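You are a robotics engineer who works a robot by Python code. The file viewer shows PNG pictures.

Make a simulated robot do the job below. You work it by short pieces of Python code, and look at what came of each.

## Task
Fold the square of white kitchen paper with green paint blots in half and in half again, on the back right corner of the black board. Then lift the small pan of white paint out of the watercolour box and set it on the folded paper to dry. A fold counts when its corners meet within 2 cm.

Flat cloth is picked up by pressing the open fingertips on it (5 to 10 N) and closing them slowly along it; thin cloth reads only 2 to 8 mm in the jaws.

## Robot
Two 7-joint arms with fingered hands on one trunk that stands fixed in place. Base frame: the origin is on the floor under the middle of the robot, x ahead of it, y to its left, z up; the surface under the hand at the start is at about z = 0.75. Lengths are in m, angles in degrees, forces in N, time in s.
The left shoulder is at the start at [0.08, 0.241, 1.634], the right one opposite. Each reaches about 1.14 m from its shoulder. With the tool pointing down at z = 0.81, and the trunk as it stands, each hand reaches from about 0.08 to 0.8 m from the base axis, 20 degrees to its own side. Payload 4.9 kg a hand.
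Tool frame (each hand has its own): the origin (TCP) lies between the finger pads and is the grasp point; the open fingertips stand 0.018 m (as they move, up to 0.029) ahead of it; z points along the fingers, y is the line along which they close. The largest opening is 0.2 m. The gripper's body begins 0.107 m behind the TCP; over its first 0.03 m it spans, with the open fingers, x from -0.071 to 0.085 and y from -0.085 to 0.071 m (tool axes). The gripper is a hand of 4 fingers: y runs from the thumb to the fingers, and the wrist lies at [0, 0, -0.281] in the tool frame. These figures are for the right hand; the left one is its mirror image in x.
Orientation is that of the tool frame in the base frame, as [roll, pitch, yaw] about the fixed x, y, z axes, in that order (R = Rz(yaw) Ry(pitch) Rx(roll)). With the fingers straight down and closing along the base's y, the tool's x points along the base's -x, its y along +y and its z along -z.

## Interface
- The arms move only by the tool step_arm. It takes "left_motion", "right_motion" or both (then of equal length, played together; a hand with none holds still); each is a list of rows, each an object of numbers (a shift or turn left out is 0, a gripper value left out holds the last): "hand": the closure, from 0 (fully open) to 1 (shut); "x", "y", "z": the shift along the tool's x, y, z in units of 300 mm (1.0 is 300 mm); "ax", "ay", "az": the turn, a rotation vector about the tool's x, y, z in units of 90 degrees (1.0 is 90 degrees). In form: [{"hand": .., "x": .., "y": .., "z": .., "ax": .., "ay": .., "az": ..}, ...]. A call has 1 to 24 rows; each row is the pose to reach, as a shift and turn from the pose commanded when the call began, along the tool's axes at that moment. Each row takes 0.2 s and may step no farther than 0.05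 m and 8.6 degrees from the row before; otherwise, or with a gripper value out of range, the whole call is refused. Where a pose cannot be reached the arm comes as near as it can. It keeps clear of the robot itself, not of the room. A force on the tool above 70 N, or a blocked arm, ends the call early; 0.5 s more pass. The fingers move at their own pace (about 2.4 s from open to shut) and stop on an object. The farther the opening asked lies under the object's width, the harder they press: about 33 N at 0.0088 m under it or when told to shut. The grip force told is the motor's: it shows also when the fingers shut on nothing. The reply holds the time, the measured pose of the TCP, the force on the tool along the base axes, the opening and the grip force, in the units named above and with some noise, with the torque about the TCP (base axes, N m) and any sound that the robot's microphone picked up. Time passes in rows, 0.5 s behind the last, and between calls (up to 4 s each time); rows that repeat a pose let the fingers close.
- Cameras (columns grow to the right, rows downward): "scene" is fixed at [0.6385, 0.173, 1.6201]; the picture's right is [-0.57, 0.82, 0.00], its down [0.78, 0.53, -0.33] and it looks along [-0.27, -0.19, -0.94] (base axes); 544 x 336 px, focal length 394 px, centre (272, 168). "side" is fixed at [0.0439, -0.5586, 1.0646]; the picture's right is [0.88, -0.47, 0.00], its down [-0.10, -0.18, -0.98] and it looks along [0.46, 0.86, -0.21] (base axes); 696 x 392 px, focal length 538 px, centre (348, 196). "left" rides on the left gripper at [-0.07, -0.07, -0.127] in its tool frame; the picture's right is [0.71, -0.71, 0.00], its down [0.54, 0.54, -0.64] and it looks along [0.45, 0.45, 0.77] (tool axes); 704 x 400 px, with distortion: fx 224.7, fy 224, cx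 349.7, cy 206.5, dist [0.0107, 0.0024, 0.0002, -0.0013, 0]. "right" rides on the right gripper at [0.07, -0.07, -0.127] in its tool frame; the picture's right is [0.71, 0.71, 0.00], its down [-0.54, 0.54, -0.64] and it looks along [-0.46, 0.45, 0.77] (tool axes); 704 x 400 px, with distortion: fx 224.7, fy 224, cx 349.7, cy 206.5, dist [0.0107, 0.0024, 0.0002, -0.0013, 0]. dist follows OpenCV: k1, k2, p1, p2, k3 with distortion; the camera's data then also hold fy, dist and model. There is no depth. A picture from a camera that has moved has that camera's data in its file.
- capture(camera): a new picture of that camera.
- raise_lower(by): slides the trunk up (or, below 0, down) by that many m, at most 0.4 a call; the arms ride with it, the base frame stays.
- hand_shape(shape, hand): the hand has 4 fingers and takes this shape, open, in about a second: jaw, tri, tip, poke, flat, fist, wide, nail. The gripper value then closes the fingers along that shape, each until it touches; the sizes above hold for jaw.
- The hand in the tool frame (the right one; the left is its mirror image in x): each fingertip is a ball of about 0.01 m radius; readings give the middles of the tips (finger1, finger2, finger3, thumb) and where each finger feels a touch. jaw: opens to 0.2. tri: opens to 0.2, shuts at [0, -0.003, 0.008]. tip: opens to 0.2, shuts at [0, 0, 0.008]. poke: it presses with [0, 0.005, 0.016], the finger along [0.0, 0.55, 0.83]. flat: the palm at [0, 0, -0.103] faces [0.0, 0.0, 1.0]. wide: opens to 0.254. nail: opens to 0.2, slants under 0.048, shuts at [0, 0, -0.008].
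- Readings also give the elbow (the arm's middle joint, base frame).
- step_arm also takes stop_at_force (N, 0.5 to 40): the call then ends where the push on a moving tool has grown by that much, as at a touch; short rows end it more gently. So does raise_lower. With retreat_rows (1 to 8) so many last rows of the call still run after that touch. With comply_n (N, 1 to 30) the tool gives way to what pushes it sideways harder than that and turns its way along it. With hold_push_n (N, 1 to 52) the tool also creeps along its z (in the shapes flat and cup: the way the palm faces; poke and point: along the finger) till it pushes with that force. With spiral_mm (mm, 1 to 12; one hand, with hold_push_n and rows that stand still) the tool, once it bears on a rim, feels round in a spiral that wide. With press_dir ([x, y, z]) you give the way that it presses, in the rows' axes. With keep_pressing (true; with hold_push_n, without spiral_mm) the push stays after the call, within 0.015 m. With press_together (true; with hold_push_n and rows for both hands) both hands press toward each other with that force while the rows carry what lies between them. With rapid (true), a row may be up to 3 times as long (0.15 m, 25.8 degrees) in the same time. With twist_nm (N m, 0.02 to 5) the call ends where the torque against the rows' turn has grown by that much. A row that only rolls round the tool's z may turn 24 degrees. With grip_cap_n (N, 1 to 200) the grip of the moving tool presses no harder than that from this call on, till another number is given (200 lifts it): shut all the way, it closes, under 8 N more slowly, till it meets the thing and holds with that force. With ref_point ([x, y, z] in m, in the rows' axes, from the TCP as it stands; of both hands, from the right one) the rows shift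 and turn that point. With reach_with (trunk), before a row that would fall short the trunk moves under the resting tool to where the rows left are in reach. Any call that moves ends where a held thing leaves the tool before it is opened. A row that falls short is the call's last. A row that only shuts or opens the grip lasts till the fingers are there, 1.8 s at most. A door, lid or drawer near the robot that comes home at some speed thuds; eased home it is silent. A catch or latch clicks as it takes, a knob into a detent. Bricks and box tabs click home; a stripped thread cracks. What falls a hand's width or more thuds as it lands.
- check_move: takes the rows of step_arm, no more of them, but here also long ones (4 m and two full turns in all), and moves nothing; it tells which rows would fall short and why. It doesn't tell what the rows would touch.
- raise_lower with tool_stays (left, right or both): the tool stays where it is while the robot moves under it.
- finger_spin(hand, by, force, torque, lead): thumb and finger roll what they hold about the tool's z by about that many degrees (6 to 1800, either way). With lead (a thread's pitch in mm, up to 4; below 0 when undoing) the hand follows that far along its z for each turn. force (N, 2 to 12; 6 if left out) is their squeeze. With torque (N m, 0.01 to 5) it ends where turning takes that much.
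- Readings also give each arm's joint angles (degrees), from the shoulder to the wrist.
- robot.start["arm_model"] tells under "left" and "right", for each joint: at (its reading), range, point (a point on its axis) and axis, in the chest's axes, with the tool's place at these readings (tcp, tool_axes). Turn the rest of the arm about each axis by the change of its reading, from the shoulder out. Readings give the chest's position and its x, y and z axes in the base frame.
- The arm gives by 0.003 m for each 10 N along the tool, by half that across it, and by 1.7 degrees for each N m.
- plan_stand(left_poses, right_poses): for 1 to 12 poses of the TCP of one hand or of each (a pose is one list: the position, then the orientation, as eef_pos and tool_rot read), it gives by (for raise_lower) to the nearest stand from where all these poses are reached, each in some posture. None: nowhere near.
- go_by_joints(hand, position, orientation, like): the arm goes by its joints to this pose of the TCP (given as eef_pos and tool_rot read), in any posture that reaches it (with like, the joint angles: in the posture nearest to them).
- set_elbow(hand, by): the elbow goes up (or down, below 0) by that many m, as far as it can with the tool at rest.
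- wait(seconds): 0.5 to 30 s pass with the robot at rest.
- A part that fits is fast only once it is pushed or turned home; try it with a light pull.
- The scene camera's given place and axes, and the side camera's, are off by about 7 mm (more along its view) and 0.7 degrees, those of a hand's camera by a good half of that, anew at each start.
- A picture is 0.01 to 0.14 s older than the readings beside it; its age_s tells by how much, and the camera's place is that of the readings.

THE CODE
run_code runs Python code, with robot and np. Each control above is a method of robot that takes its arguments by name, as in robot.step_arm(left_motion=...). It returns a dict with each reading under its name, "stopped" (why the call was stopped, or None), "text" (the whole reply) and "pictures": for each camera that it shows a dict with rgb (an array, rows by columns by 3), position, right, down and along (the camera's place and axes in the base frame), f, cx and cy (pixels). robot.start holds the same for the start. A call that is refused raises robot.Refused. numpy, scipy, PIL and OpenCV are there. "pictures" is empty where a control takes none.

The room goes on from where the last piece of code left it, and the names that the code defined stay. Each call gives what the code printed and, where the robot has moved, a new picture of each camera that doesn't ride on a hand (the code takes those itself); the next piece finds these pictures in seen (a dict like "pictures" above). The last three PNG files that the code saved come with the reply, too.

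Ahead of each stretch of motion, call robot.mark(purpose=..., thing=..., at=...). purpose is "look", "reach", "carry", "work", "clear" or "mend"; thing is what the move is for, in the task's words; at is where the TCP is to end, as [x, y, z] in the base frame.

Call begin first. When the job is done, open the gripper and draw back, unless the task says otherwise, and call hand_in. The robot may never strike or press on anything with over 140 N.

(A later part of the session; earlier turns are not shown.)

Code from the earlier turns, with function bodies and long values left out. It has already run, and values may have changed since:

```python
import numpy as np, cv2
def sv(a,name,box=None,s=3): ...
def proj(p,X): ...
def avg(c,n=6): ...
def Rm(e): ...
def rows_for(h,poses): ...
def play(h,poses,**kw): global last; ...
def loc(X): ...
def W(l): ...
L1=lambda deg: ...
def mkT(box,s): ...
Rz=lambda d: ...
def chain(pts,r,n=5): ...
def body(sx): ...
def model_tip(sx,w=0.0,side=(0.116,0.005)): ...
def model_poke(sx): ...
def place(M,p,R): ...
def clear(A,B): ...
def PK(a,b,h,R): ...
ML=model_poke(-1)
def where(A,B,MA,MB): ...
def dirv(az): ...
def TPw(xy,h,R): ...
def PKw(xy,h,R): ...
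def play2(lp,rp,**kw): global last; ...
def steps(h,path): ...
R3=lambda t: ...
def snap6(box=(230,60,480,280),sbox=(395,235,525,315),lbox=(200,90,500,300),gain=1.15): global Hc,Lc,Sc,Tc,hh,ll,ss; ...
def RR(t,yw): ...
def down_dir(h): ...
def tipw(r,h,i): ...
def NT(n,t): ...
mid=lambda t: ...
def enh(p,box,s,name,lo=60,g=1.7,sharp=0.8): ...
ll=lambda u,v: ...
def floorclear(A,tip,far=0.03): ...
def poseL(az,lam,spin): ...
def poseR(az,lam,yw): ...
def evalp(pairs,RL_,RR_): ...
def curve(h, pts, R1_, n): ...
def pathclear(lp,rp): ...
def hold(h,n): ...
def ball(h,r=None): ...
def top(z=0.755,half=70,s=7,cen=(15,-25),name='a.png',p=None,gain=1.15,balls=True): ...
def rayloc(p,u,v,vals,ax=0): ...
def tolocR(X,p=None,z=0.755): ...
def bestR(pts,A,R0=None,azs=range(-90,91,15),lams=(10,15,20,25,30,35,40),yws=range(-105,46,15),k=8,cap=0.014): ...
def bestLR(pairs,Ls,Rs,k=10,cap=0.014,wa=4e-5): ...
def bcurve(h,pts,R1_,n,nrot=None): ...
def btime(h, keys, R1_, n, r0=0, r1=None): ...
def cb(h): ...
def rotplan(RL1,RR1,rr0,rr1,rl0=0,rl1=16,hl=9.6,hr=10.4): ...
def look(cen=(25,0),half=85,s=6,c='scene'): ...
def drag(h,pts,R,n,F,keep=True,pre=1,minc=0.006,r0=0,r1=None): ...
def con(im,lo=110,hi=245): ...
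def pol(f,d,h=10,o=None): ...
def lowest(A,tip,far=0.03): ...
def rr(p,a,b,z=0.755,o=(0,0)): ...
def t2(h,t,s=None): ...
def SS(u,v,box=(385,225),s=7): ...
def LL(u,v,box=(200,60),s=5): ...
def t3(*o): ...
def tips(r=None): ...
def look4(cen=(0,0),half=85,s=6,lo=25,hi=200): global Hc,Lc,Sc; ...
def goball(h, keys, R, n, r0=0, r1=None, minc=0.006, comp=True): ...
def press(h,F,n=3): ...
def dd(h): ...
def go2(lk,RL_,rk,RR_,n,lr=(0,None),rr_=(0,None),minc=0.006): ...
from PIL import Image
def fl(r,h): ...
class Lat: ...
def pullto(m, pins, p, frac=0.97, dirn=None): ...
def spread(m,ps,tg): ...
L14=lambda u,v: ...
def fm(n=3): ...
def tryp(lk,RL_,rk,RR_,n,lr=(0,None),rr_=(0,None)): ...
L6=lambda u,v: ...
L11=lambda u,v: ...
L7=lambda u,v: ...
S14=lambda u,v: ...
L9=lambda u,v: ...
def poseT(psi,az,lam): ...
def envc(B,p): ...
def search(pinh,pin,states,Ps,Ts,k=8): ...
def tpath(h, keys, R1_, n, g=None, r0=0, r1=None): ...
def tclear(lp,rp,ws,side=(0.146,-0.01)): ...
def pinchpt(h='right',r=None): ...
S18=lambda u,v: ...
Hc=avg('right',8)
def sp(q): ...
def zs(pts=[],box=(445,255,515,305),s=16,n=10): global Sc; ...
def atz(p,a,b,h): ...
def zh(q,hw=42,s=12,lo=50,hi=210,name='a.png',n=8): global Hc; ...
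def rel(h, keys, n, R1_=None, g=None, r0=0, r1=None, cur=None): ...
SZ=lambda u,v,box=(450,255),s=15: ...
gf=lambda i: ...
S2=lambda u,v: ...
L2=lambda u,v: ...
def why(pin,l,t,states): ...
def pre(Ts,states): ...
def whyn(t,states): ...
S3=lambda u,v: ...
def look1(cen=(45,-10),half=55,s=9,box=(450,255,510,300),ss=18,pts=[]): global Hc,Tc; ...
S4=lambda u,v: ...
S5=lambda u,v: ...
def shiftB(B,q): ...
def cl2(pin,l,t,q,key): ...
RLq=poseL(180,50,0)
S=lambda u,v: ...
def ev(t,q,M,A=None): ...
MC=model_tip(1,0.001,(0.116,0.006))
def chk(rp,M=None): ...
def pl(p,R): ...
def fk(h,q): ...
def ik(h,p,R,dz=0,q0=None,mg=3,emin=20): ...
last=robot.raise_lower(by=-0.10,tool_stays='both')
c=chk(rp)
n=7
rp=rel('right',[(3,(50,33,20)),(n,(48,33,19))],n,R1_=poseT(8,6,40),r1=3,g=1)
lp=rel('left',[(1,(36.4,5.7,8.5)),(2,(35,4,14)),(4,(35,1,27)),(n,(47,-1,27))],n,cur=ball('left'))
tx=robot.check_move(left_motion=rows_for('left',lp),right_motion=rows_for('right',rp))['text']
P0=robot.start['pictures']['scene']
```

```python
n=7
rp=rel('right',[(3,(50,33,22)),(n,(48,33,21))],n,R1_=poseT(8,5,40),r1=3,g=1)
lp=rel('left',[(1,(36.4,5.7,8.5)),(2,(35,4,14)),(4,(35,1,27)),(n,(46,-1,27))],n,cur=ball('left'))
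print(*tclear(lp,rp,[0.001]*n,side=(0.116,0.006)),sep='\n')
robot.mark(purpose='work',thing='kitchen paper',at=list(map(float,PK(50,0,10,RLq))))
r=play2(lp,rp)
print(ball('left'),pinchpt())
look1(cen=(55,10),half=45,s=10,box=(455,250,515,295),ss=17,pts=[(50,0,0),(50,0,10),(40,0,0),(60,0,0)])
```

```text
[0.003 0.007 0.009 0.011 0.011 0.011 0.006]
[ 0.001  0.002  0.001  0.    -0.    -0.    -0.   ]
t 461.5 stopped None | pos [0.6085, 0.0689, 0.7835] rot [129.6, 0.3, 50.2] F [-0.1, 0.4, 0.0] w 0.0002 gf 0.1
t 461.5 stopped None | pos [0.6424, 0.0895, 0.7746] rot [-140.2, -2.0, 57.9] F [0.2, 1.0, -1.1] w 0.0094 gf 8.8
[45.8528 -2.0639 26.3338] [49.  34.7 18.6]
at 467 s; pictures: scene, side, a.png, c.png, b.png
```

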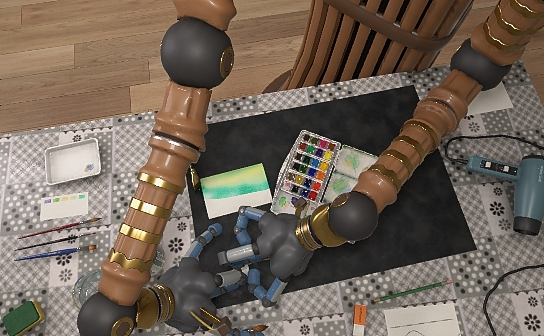

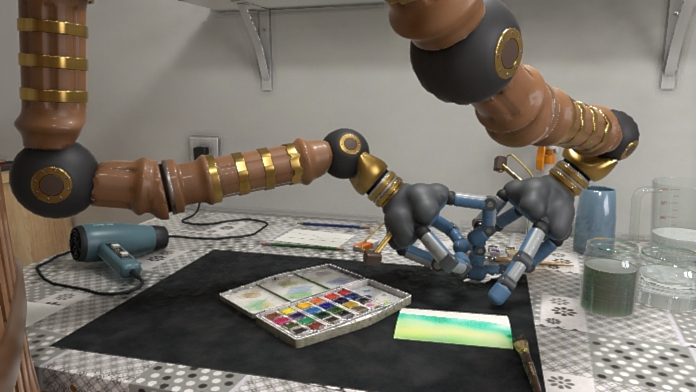

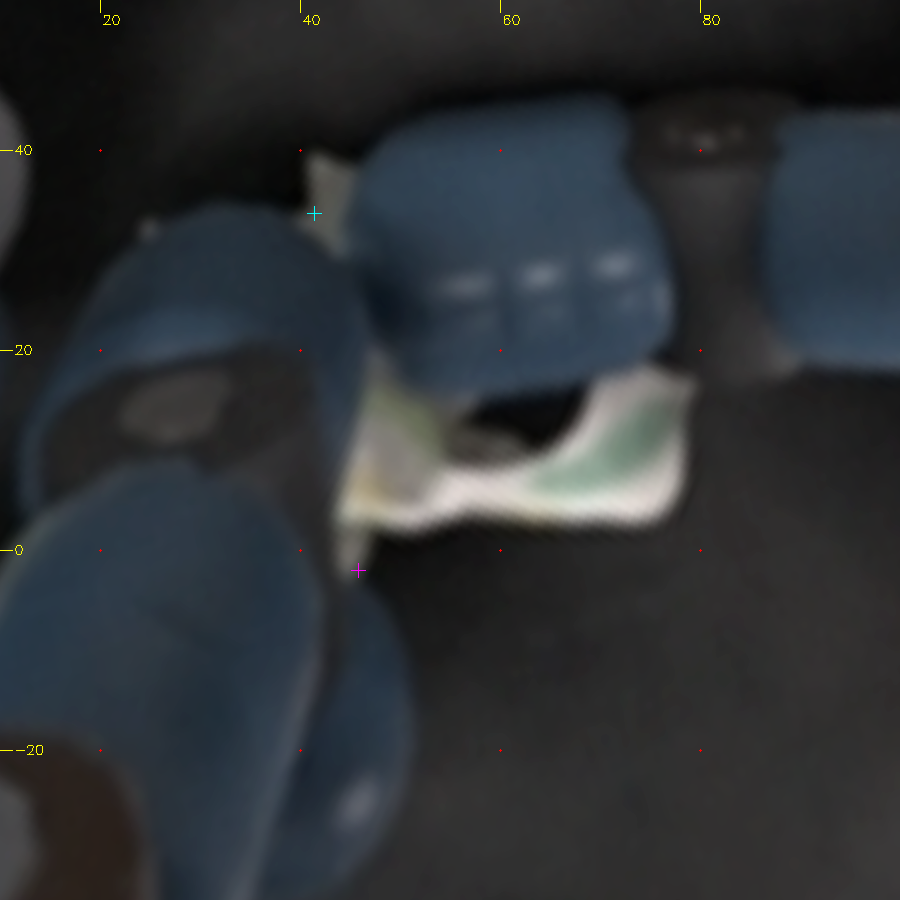

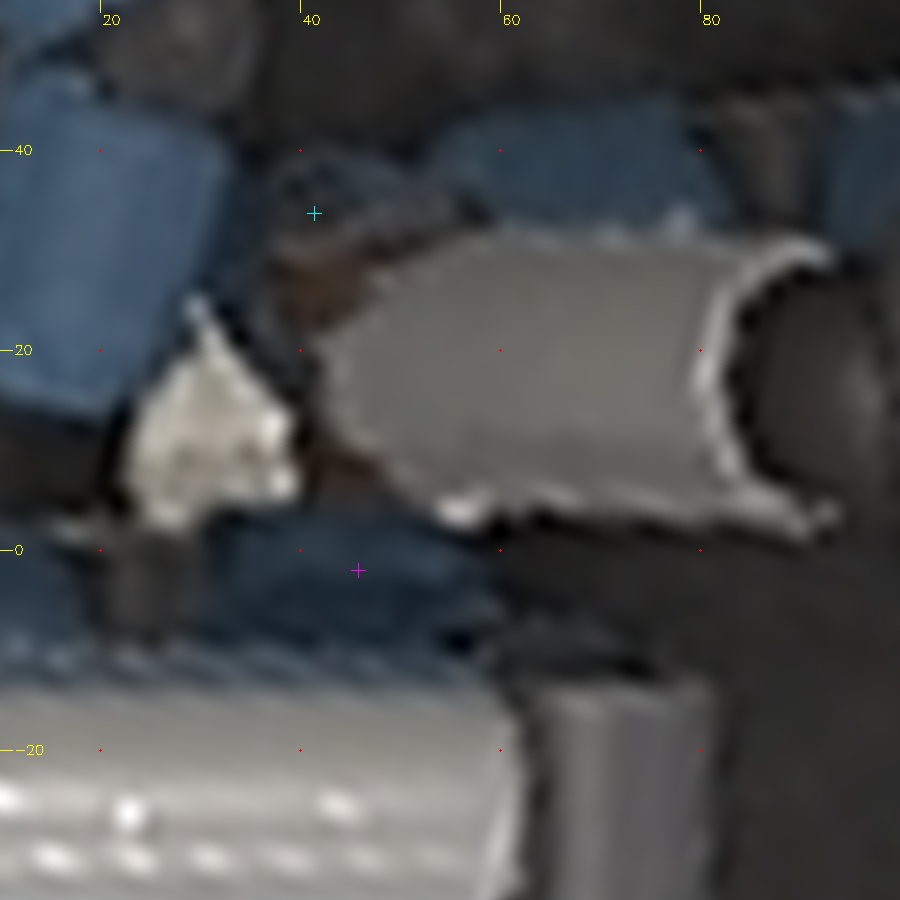

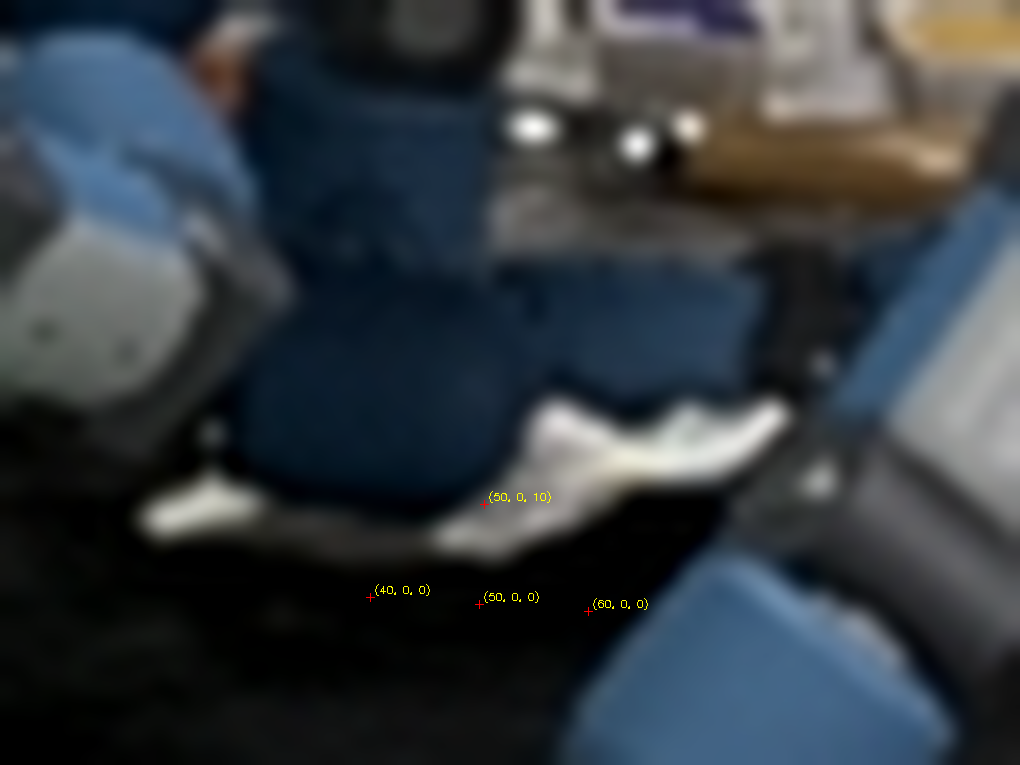

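```python
B_=place(MC,np.array(last['right_eef_pos']),Rm(last['right_tool_rot']))
for q in [(42,6,10),(44,8,10),(40,9,10),(48,7,10),(36,9,10),(44,8,20),(44,8,27)]:
    A=place(ML,PK(*q,RLq),RLq);print(q,round(clear(A,B_)*1000,1))
```

```text
(42, 6, 10) 3.2
(44, 8, 10) 1.3
(40, 9, 10) 0.4
(48, 7, 10) 2.2
(36, 9, 10) 0.9
(44, 8, 20) 1.1
(44, 8, 27) 1.0
at 467 s; pictures: none, as the robot has not moved
```

```python
n=4
lp=rel('left',[(2,(45,4,22)),(n,(44.5,6,13))],n,cur=ball('left'))
r=play('left',lp)
r=press('left',9,n=5)
print(ball('left'),pinchpt(),last['right_ft_force'])
look1(cen=(50,15),half=45,s=10,box=(455,250,515,295),ss=17,pts=[(50,0,0),(50,0,10),(40,0,0),(60,0,0)])
```

```text
t 472.7 stopped None | pos [0.613, 0.0758, 0.7697] rot [129.6, 0.3, 50.2] F [-0.1, 0.8, 1.2] w 0.0002 gf 0.1
t 474.6 stopped None | pos [0.6109, 0.0771, 0.7635] rot [129.7, 0.2, 50.2] F [-0.3, 0.6, 9.4] w 0.0002 gf 0.1
[43.5941  5.6179 11.3969] [41.3447 33.0234 24.2321]
[43.5941  5.6179 11.3969] [48.9 34.1 18.7] [-0.2, 0.0, 0.4]
at 475 s; pictures: scene, side, a.png, c.png, b.png
```

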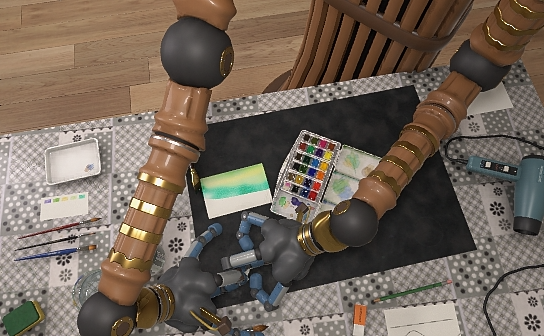

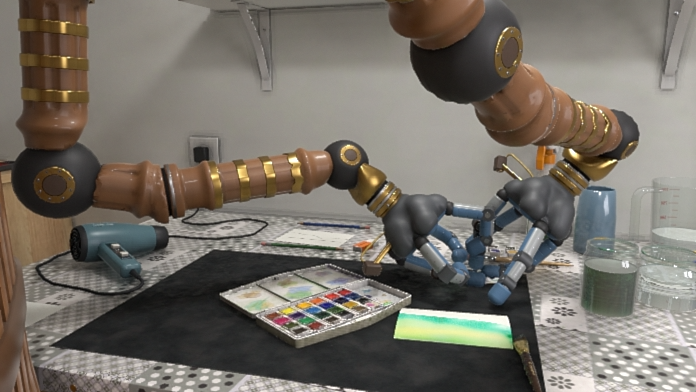

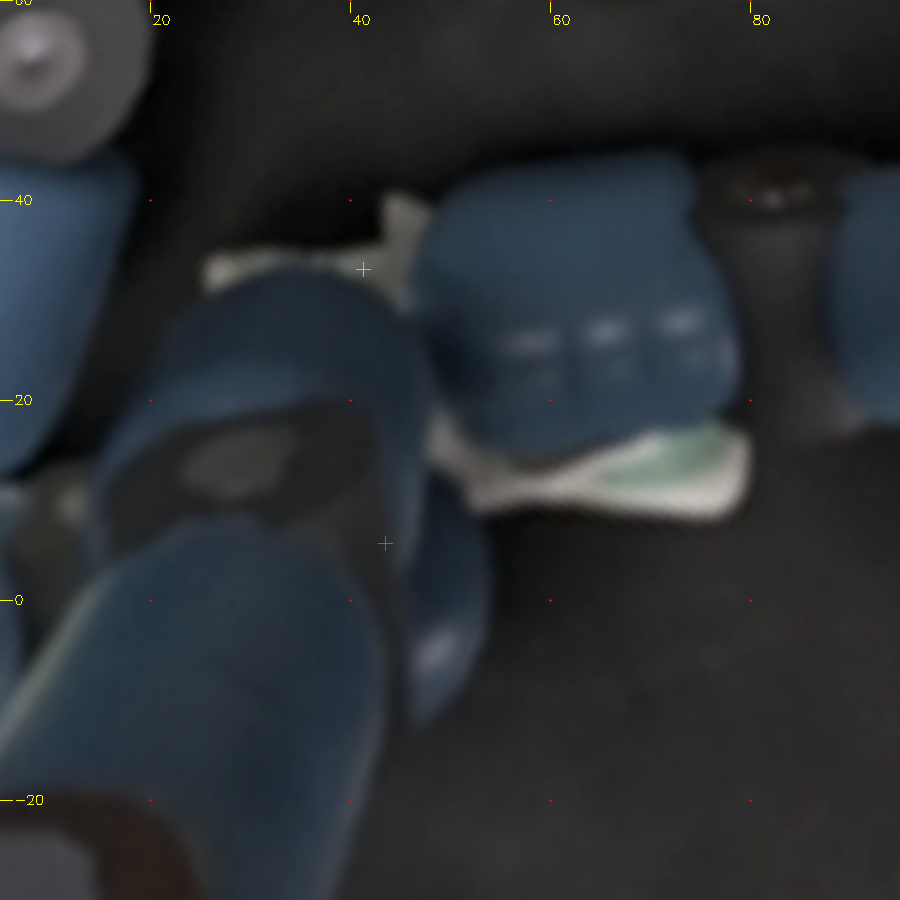

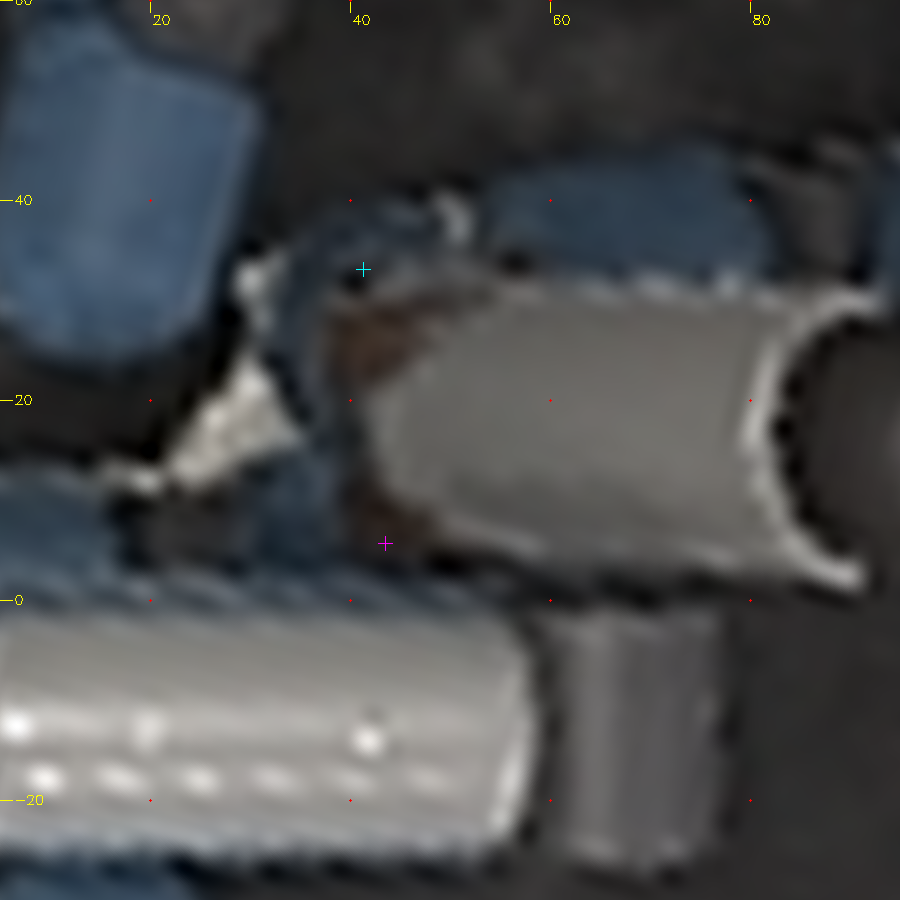

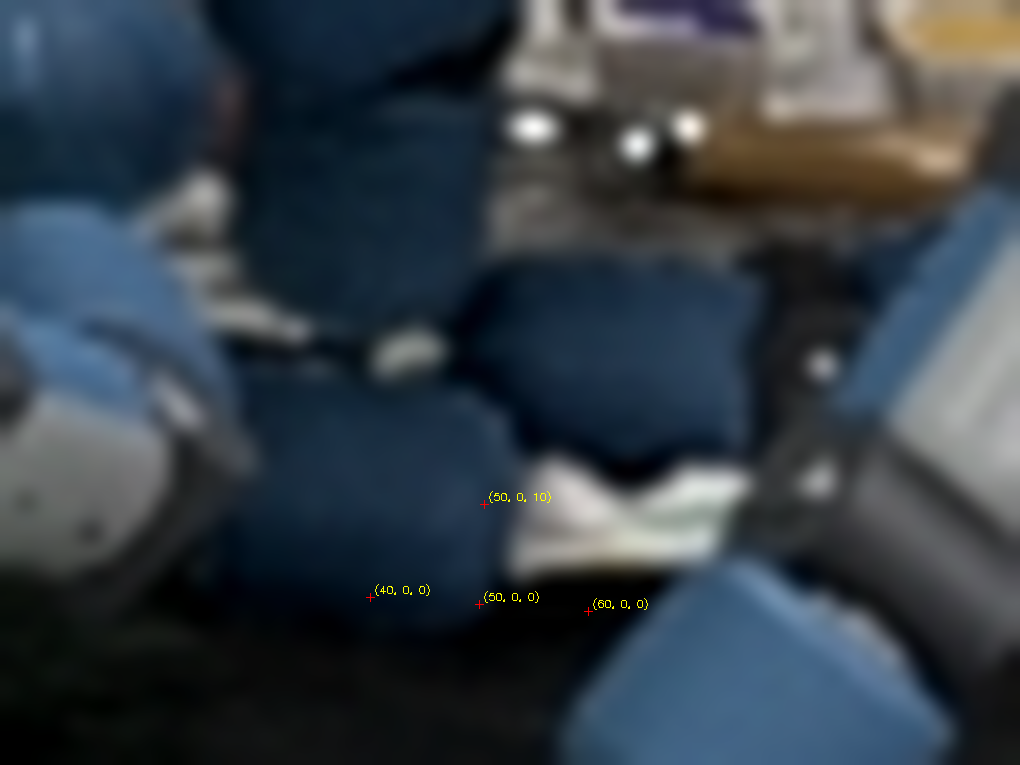

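```python
A_=place(ML,np.array(last['left_eef_pos']),Rm(last['left_tool_rot']))
def near(p,R,M):
    B=place(M,p,R);D_=np.linalg.norm(A_[:,None,:3]-B[None,:,:3],axis=2)-A_[:,None,3]-B[None,:,3]
    i,j=np.unravel_index(D_.argmin(),D_.shape);return round(D_[i,j]*1000,1),np.round(loc(A_[i,:3])),np.round(loc(B[j,:3]))
for q in [(48,34,19),(44,36,20),(41,37,20),(38,38,20)]:
    b=rel('right',[(1,q)],1)[0];print(q,near(b[0],b[1],MC),near(b[0]+[0,0,0.005],b[1],model_tip(1,0.012,(0.146,-0.012))))
```

```text
(48, 34, 19) (np.float64(3.6), array([49.,  5., 99.]), array([49., 32., 97.])) (np.float64(3.4), array([40.,  5., 68.]), array([38., 32., 71.]))
(44, 36, 20) (np.float64(3.8), array([ 8., 39., 35.]), array([35., 35., 32.])) (np.float64(-0.5), array([ 8., 39., 35.]), array([30., 34., 34.]))
(41, 37, 20) (np.float64(0.8), array([ 8., 39., 35.]), array([32., 36., 32.])) (np.float64(-3.6), array([ 8., 39., 35.]), array([27., 35., 34.]))
(38, 38, 20) (np.float64(-2.3), array([ 9., 45., 34.]), array([29., 37., 32.])) (np.float64(-6.7), array([ 8., 39., 35.]), array([24., 36., 34.]))
at 475 s; pictures: none, as the robot has not moved
```

```python
n=8
gs=[0.96,0.93,0.92,0.92,0.92,0.92,0.92,0.92]
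rp=rel('right',[(2,(50,34,23)),(4,(57,34,28)),(n,(72,30,52))],n,R1_=poseT(8,5,30),r0=3,g=lambda i:gs[i-1])
print(chk(rp,model_tip(1,0.016,(0.146,-0.012))))
robot.mark(purpose='clear',thing='kitchen paper',at=list(map(float,rp[-1][0])))
r=play('right',rp)
print(ball('left'),pinchpt())
look1(cen=(55,18),half=45,s=10,box=(455,250,515,295),ss=17,pts=[])
```

```text
[(3, 12, 40), (3, 15, 41), (3, 17, 40), (3, 21, 42), (2, 28, 45), (1, 34, 46), (0, 44, 47), (-1, 50, 49)]
t 476.8 stopped None | pos [0.6553, 0.0718, 0.8099] rot [-150.1, -1.2, 58.3] F [1.8, 2.4, -3.3] w 0.0151 gf 0.1
[43.0681  5.5848  9.5982] [70.5 28.9 50.9]
at 477 s; pictures: scene, side, a.png, c.png, b.png
```

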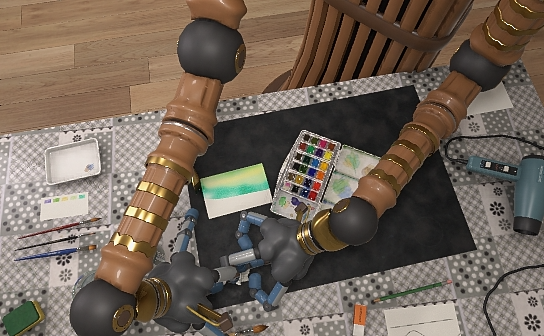

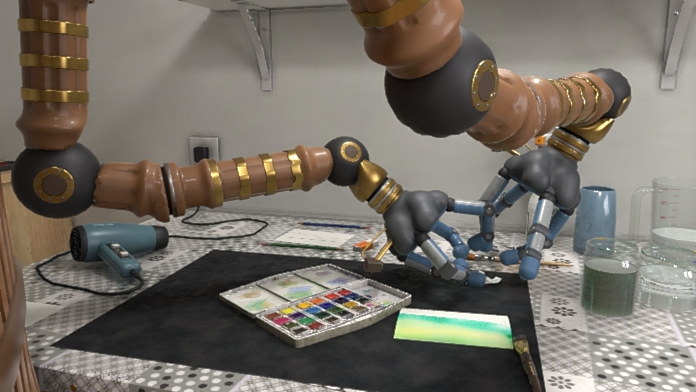

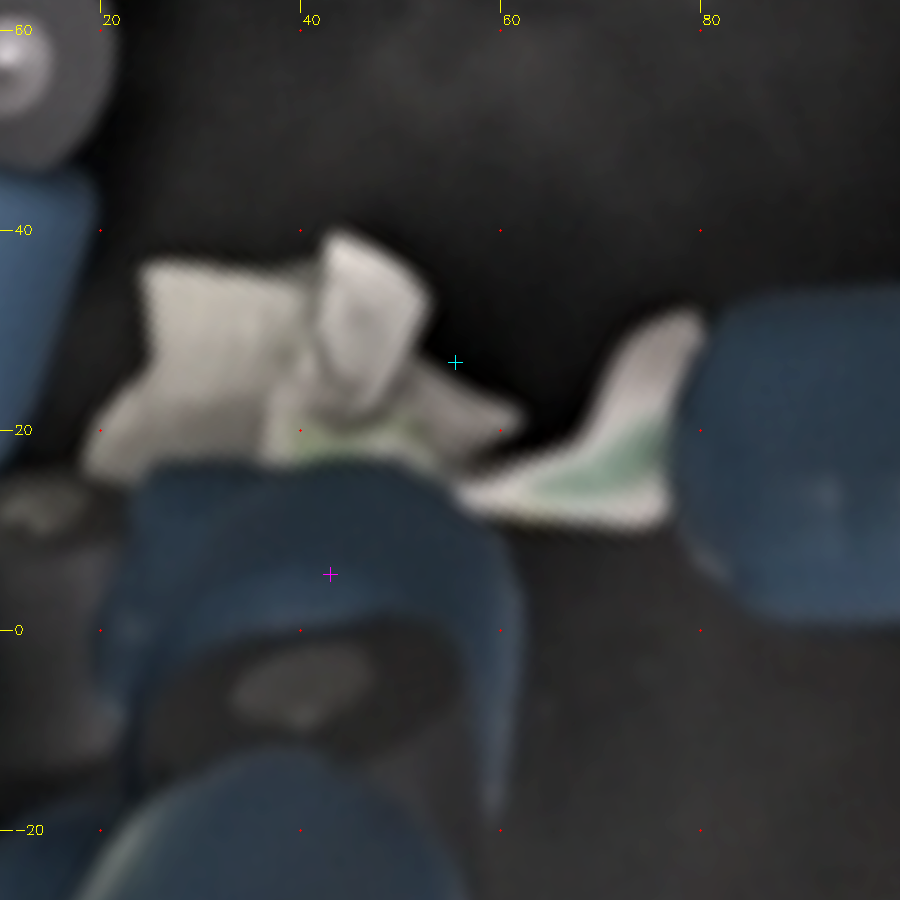

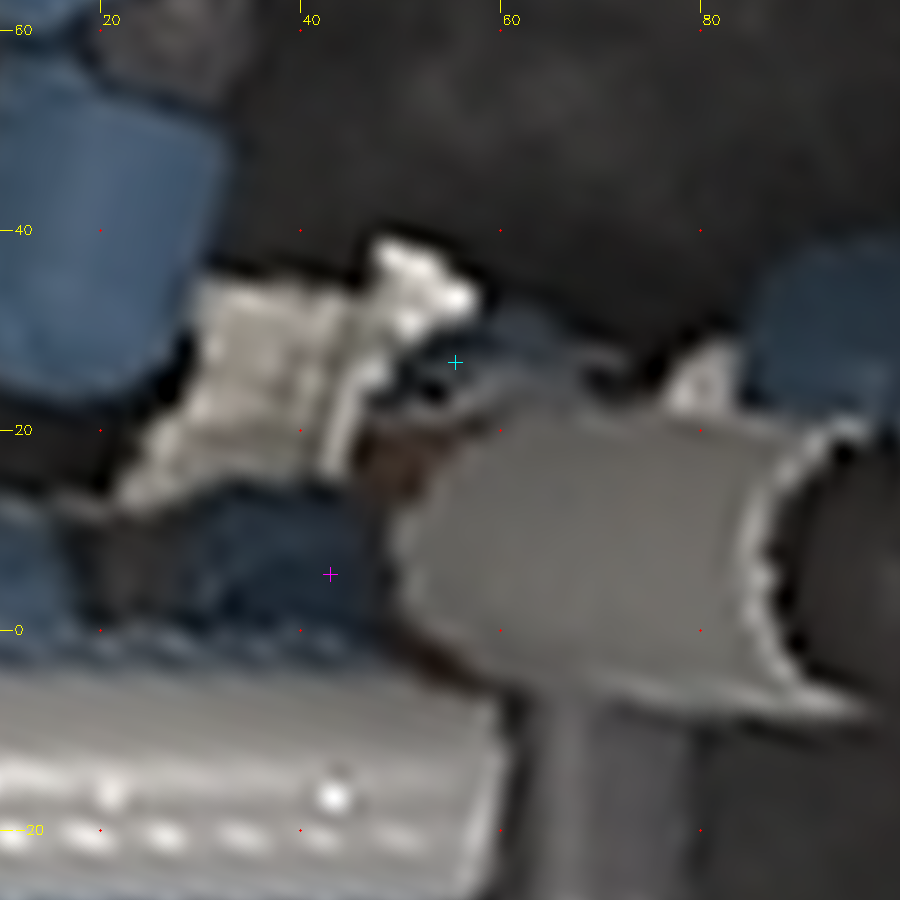

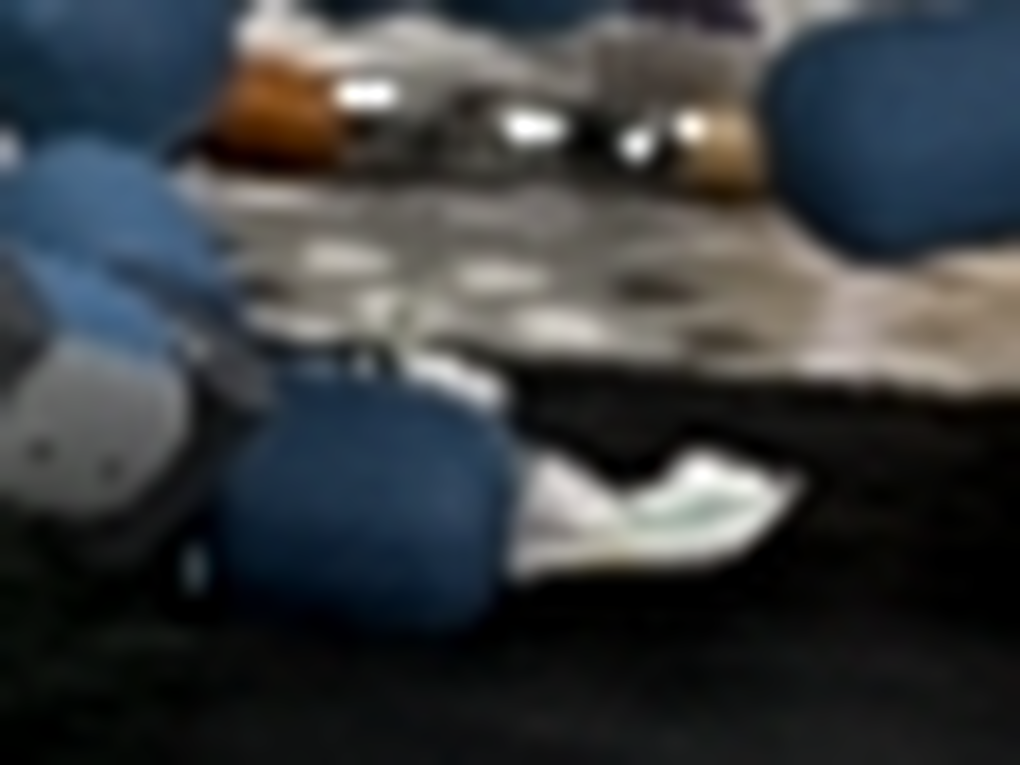

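```python
top(cen=(0,0),half=65,s=7,p=P0,name='c.png',gain=1.0)
zh((52,26,10),hw=45,s=11,lo=20,hi=200,n=10)
print(np.round(loc(np.array(Hc['position']))))
Lc=avg('left',6);u,v=proj(Lc,W((45,25,10)))
sv(con(Lc['rgb'],10,200),'b.png',(int(u-50),int(v-40),int(u+50),int(v+40)),10)
```

```text
[ 68.  95. 202.]
at 477 s; pictures: c.png, a.png, b.png
```

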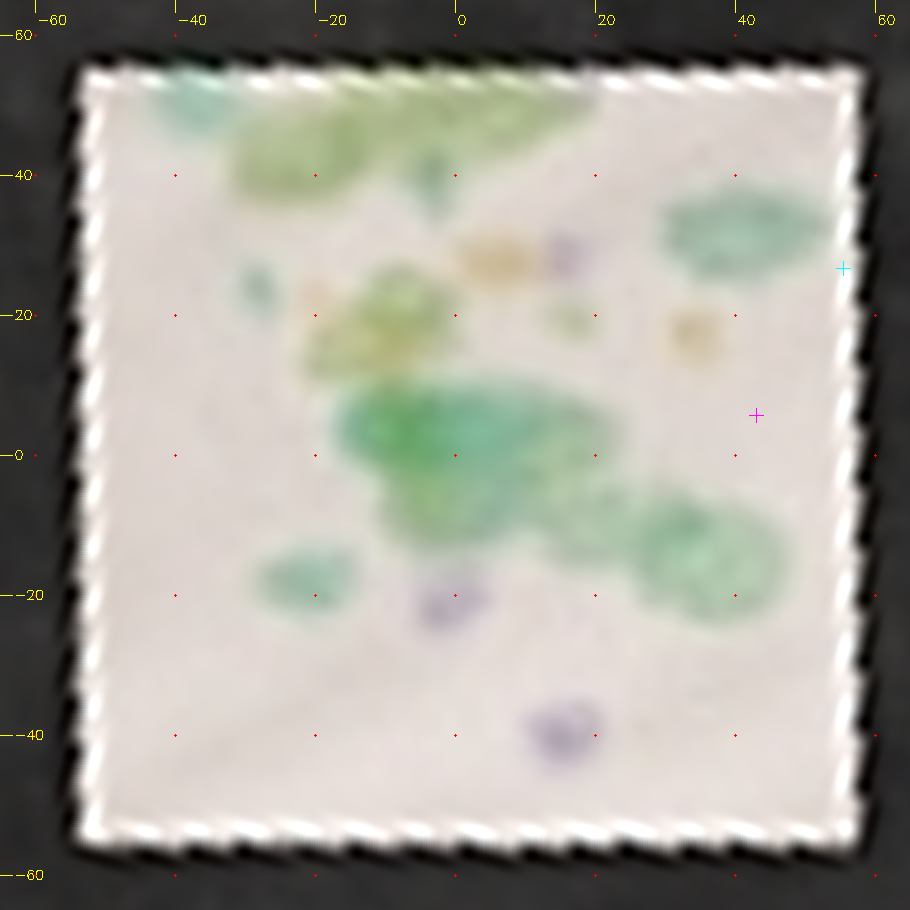

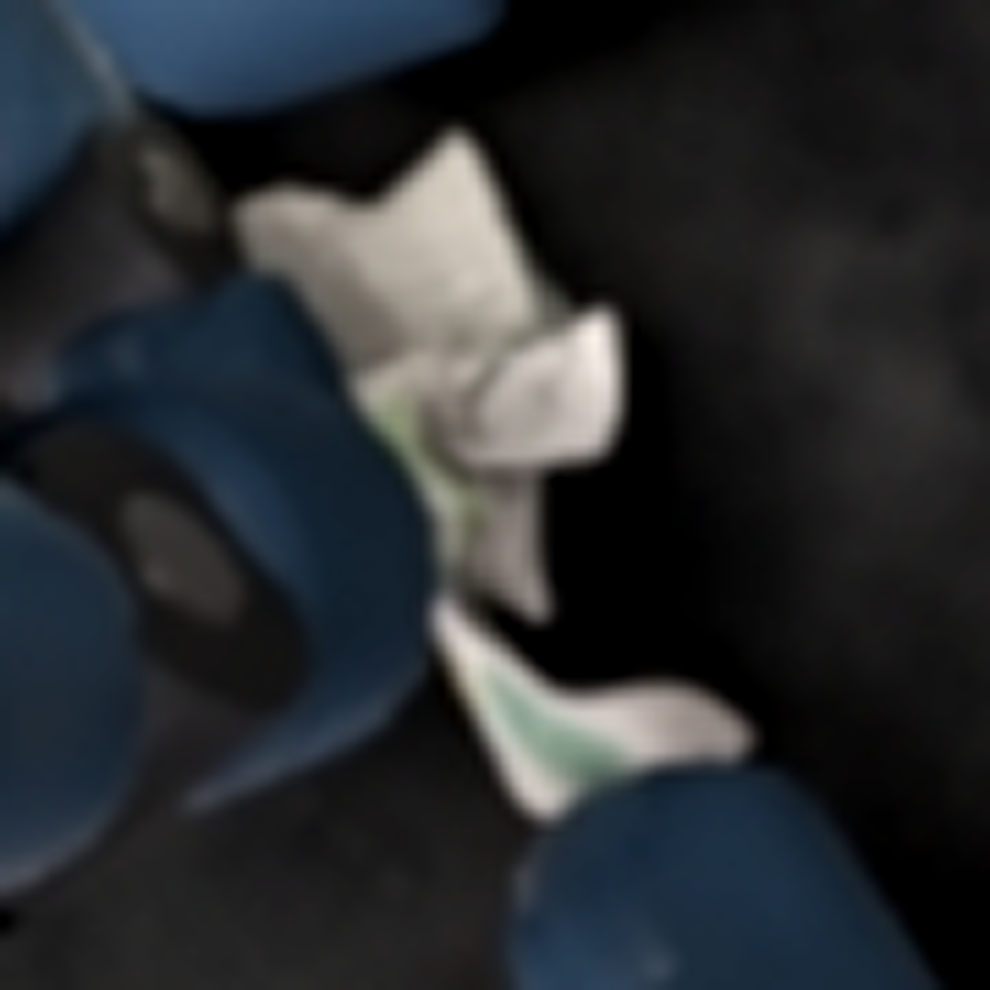

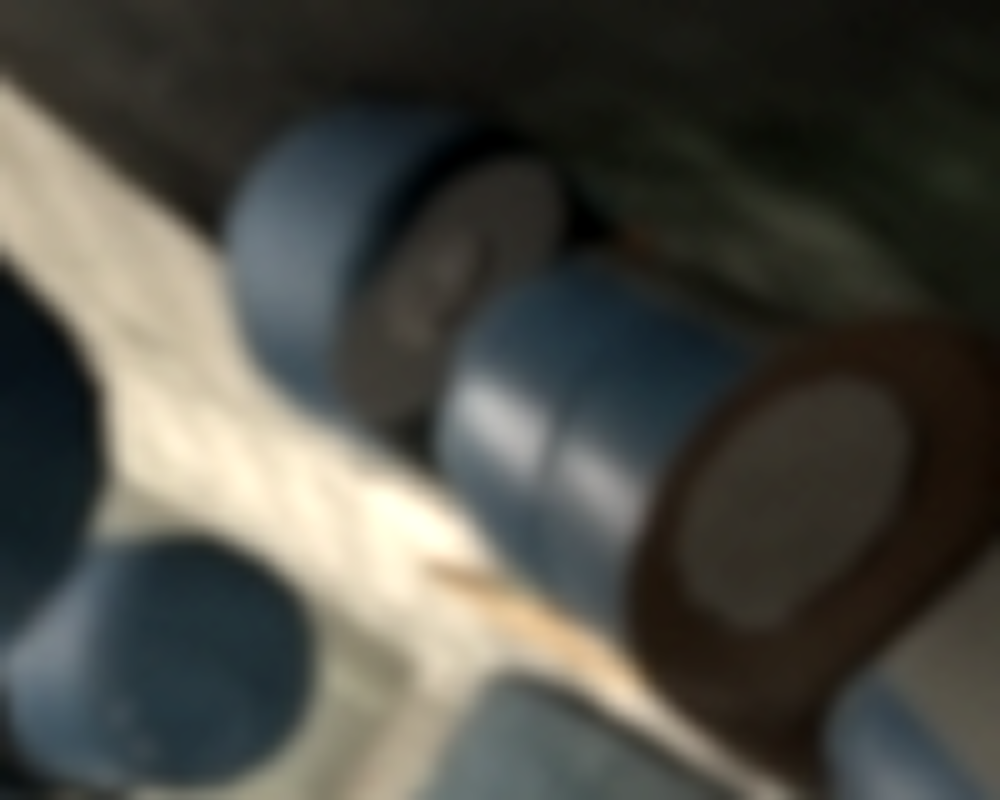

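```python
Hc=avg('right',24)
def sat(p,q,hw,s,k=4,gain=1.3,name='a.png'):
    u,v=proj(p,W(q));u,v=int(u),int(v)
    im=p['rgb'][v-hw:v+hw,u-hw:u+hw].astype(np.float32)
    im=cv2.resize(im,None,fx=s,fy=s,interpolation=cv2.INTER_LANCZOS4)
    m=im.mean(2)>110;wb=im[m].mean(0);im=im/wb*wb.mean()
    g_=im.mean(2,keepdims=True);Image.fromarray(np.clip((g_+(im-g_)*k-20)*gain,0,255).astype(np.uint8)).save(name)
sat(Hc,(48,26,10),26,20)
Tc=avg('scene',16);sat(Tc,(48,26,10),16,30,k=3,gain=1.0,name='c.png')
zs([(44,39,15),(53,33,15),(44,36,25),(79,31,8),(62,21,8)],box=(460,252,510,290),s=22,n=16)
```

```text
at 477 s; pictures: a.png, c.png, b.png
```

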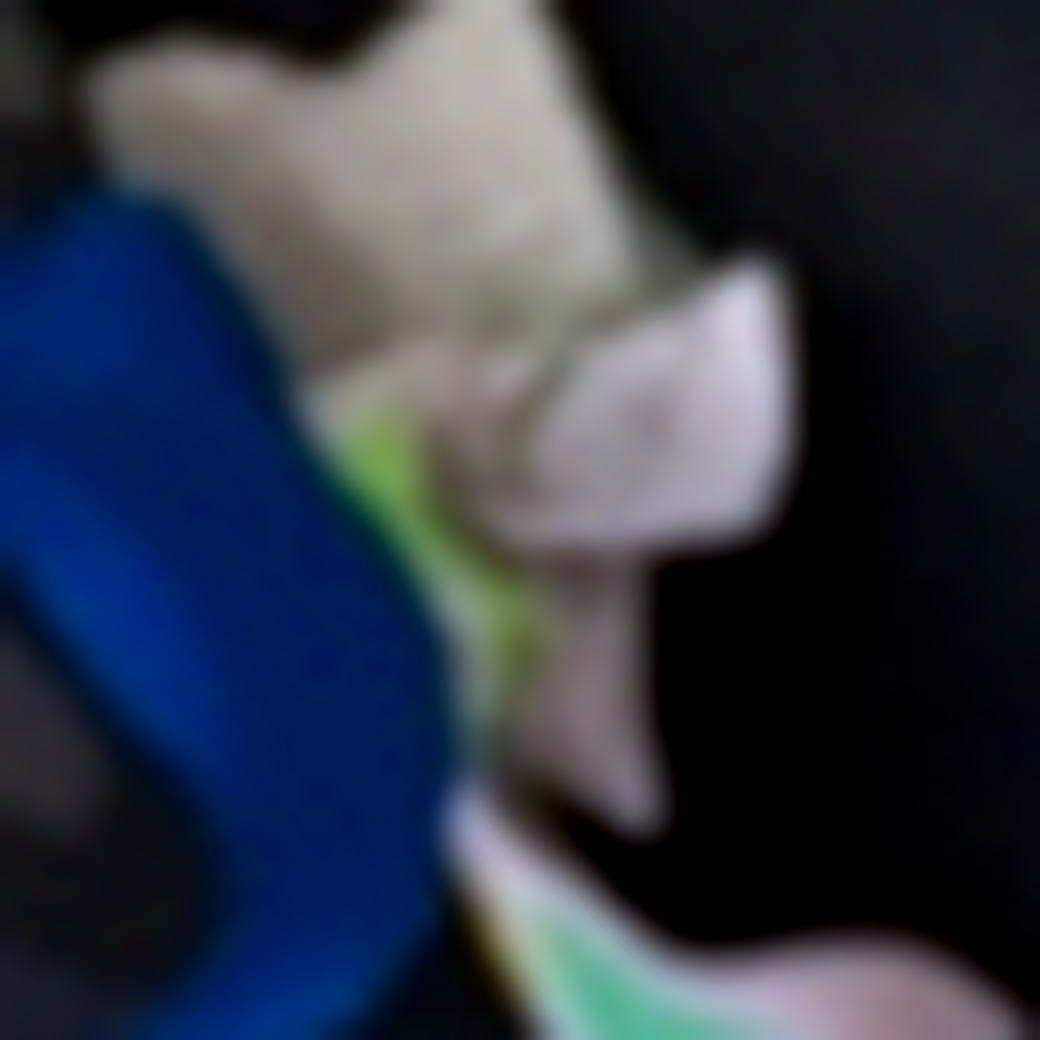

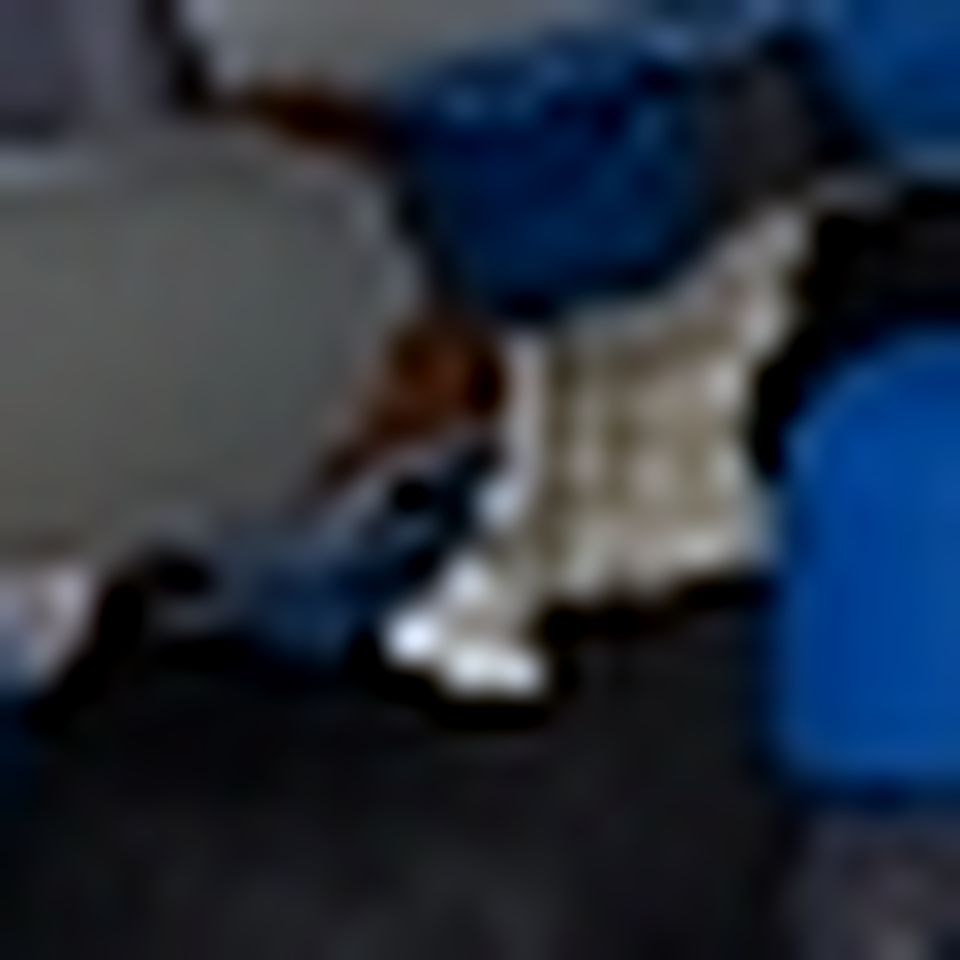

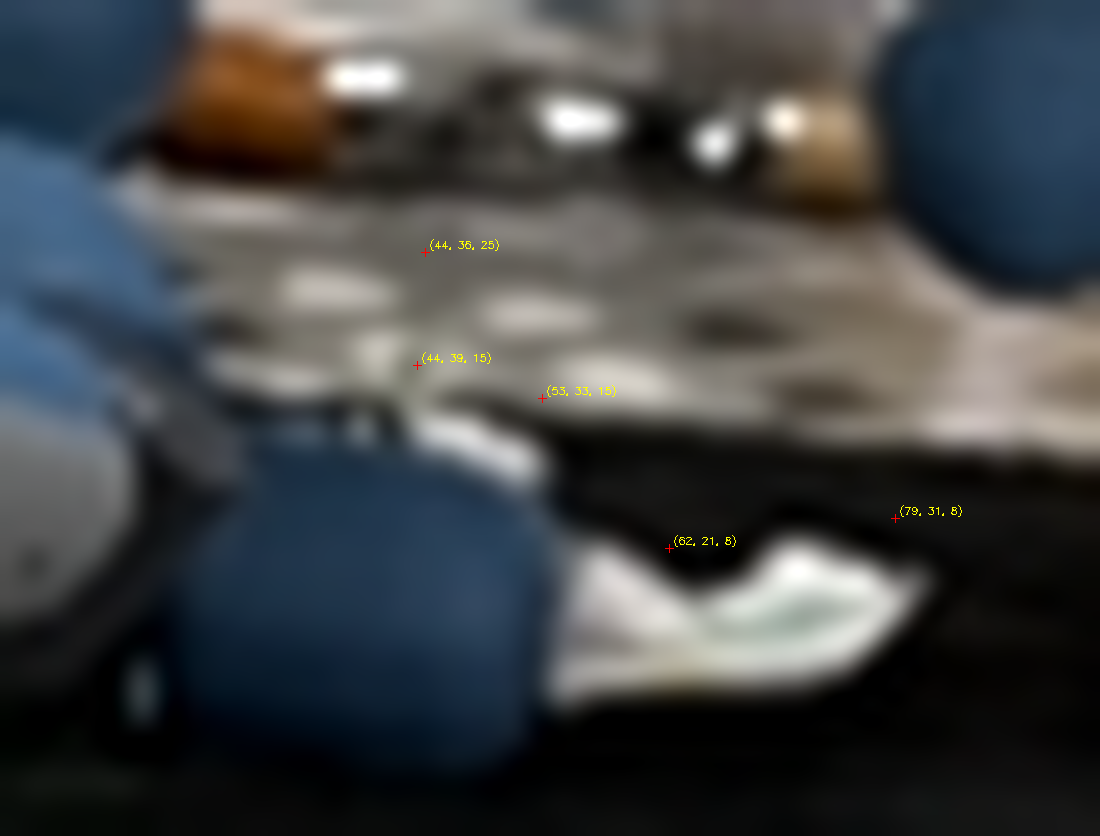

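```python
A_=place(ML,np.array(last['left_eef_pos']),Rm(last['left_tool_rot']))
n=7
rp=rel('right',[(2,(84,28,50)),(4,(94,14,44)),(n,(96,-14,34))],n,R1_=poseT(10,10,24),g=0.92)
c=chk(rp,model_tip(1,0.016,(0.146,-0.012)));print(c)
print(robot.check_move(right_motion=rows_for('right',rp))['text'][:80])
print(loc(rp[-1][0]+rp[-1][1]@np.array([0.07,-0.07,-0.127])))
```

```text
[(2, 50, 42), (2, 50, 37), (0, 50, 34), (0, 50, 29), (1, 47, 27), (3, 33, 28), (8, 29, 25)]
every row is in reach
right fingertips at the last pose, as now bent (base frame
[ 75.0325  54.7869 186.703 ]
at 477 s; pictures: scene, side
```

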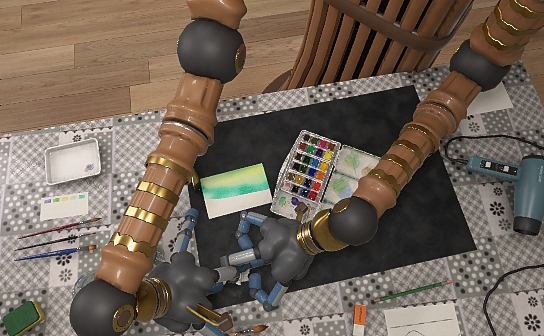

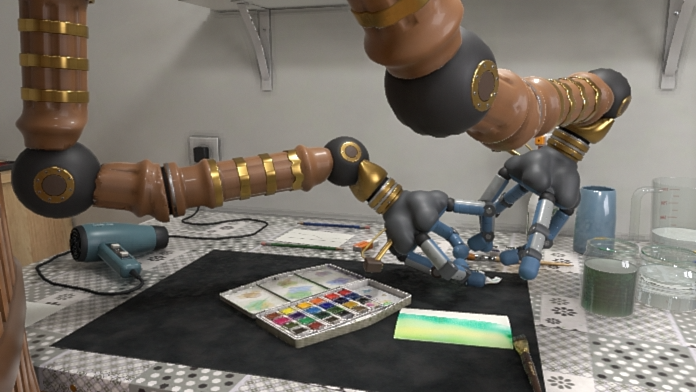

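```python
n=8
rp=rel('right',[(2,(86,30,48)),(4,(98,18,40)),(6,(101,0,35)),(n,(97,-16,33))],n,R1_=poseT(12,12,25),r0=4,g=0.92)
c=chk(rp,model_tip(1,0.016,(0.146,-0.012)));print(c)
tx=robot.check_move(right_motion=rows_for('right',rp))['text'];print(tx[:60])
if min(x[0] for x in c[1:])>=3 and min(x[2] for x in c)>=8 and tx.startswith('every'):
    robot.mark(purpose='look',thing='kitchen paper',at=list(map(float,rp[-1][0])))
    H1=Hc
    r=play('right',rp);print(ball('left'),pinchpt())
    look1(cen=(52,18),half=42,s=11,box=(455,250,515,295),ss=17,pts=[])
    Hc=avg('right',20);print(np.round(loc(np.array(Hc['position']))));sat(Hc,(50,22,10),40,13,k=3,name='b.png')
```

```text
[(4, 50, 40), (5, 50, 33), (5, 47, 27), (8, 43, 20), (8, 34, 18), (8, 31, 18), (9, 29, 20), (11, 28, 25)]
every row is in reach
right fingertips at the last pose, as 
t 479.1 stopped None | pos [0.6476, 0.021, 0.7919] rot [-154.9, -0.2, 62.4] F [0.0, -0.2, 0.2] w 0.0148 gf 0.0
[43.364   7.3708 11.0561] [ 97.4 -15.5  32.6]
[ 77.  49. 182.]
at 479 s; pictures: scene, side, a.png, c.png, b.png
```

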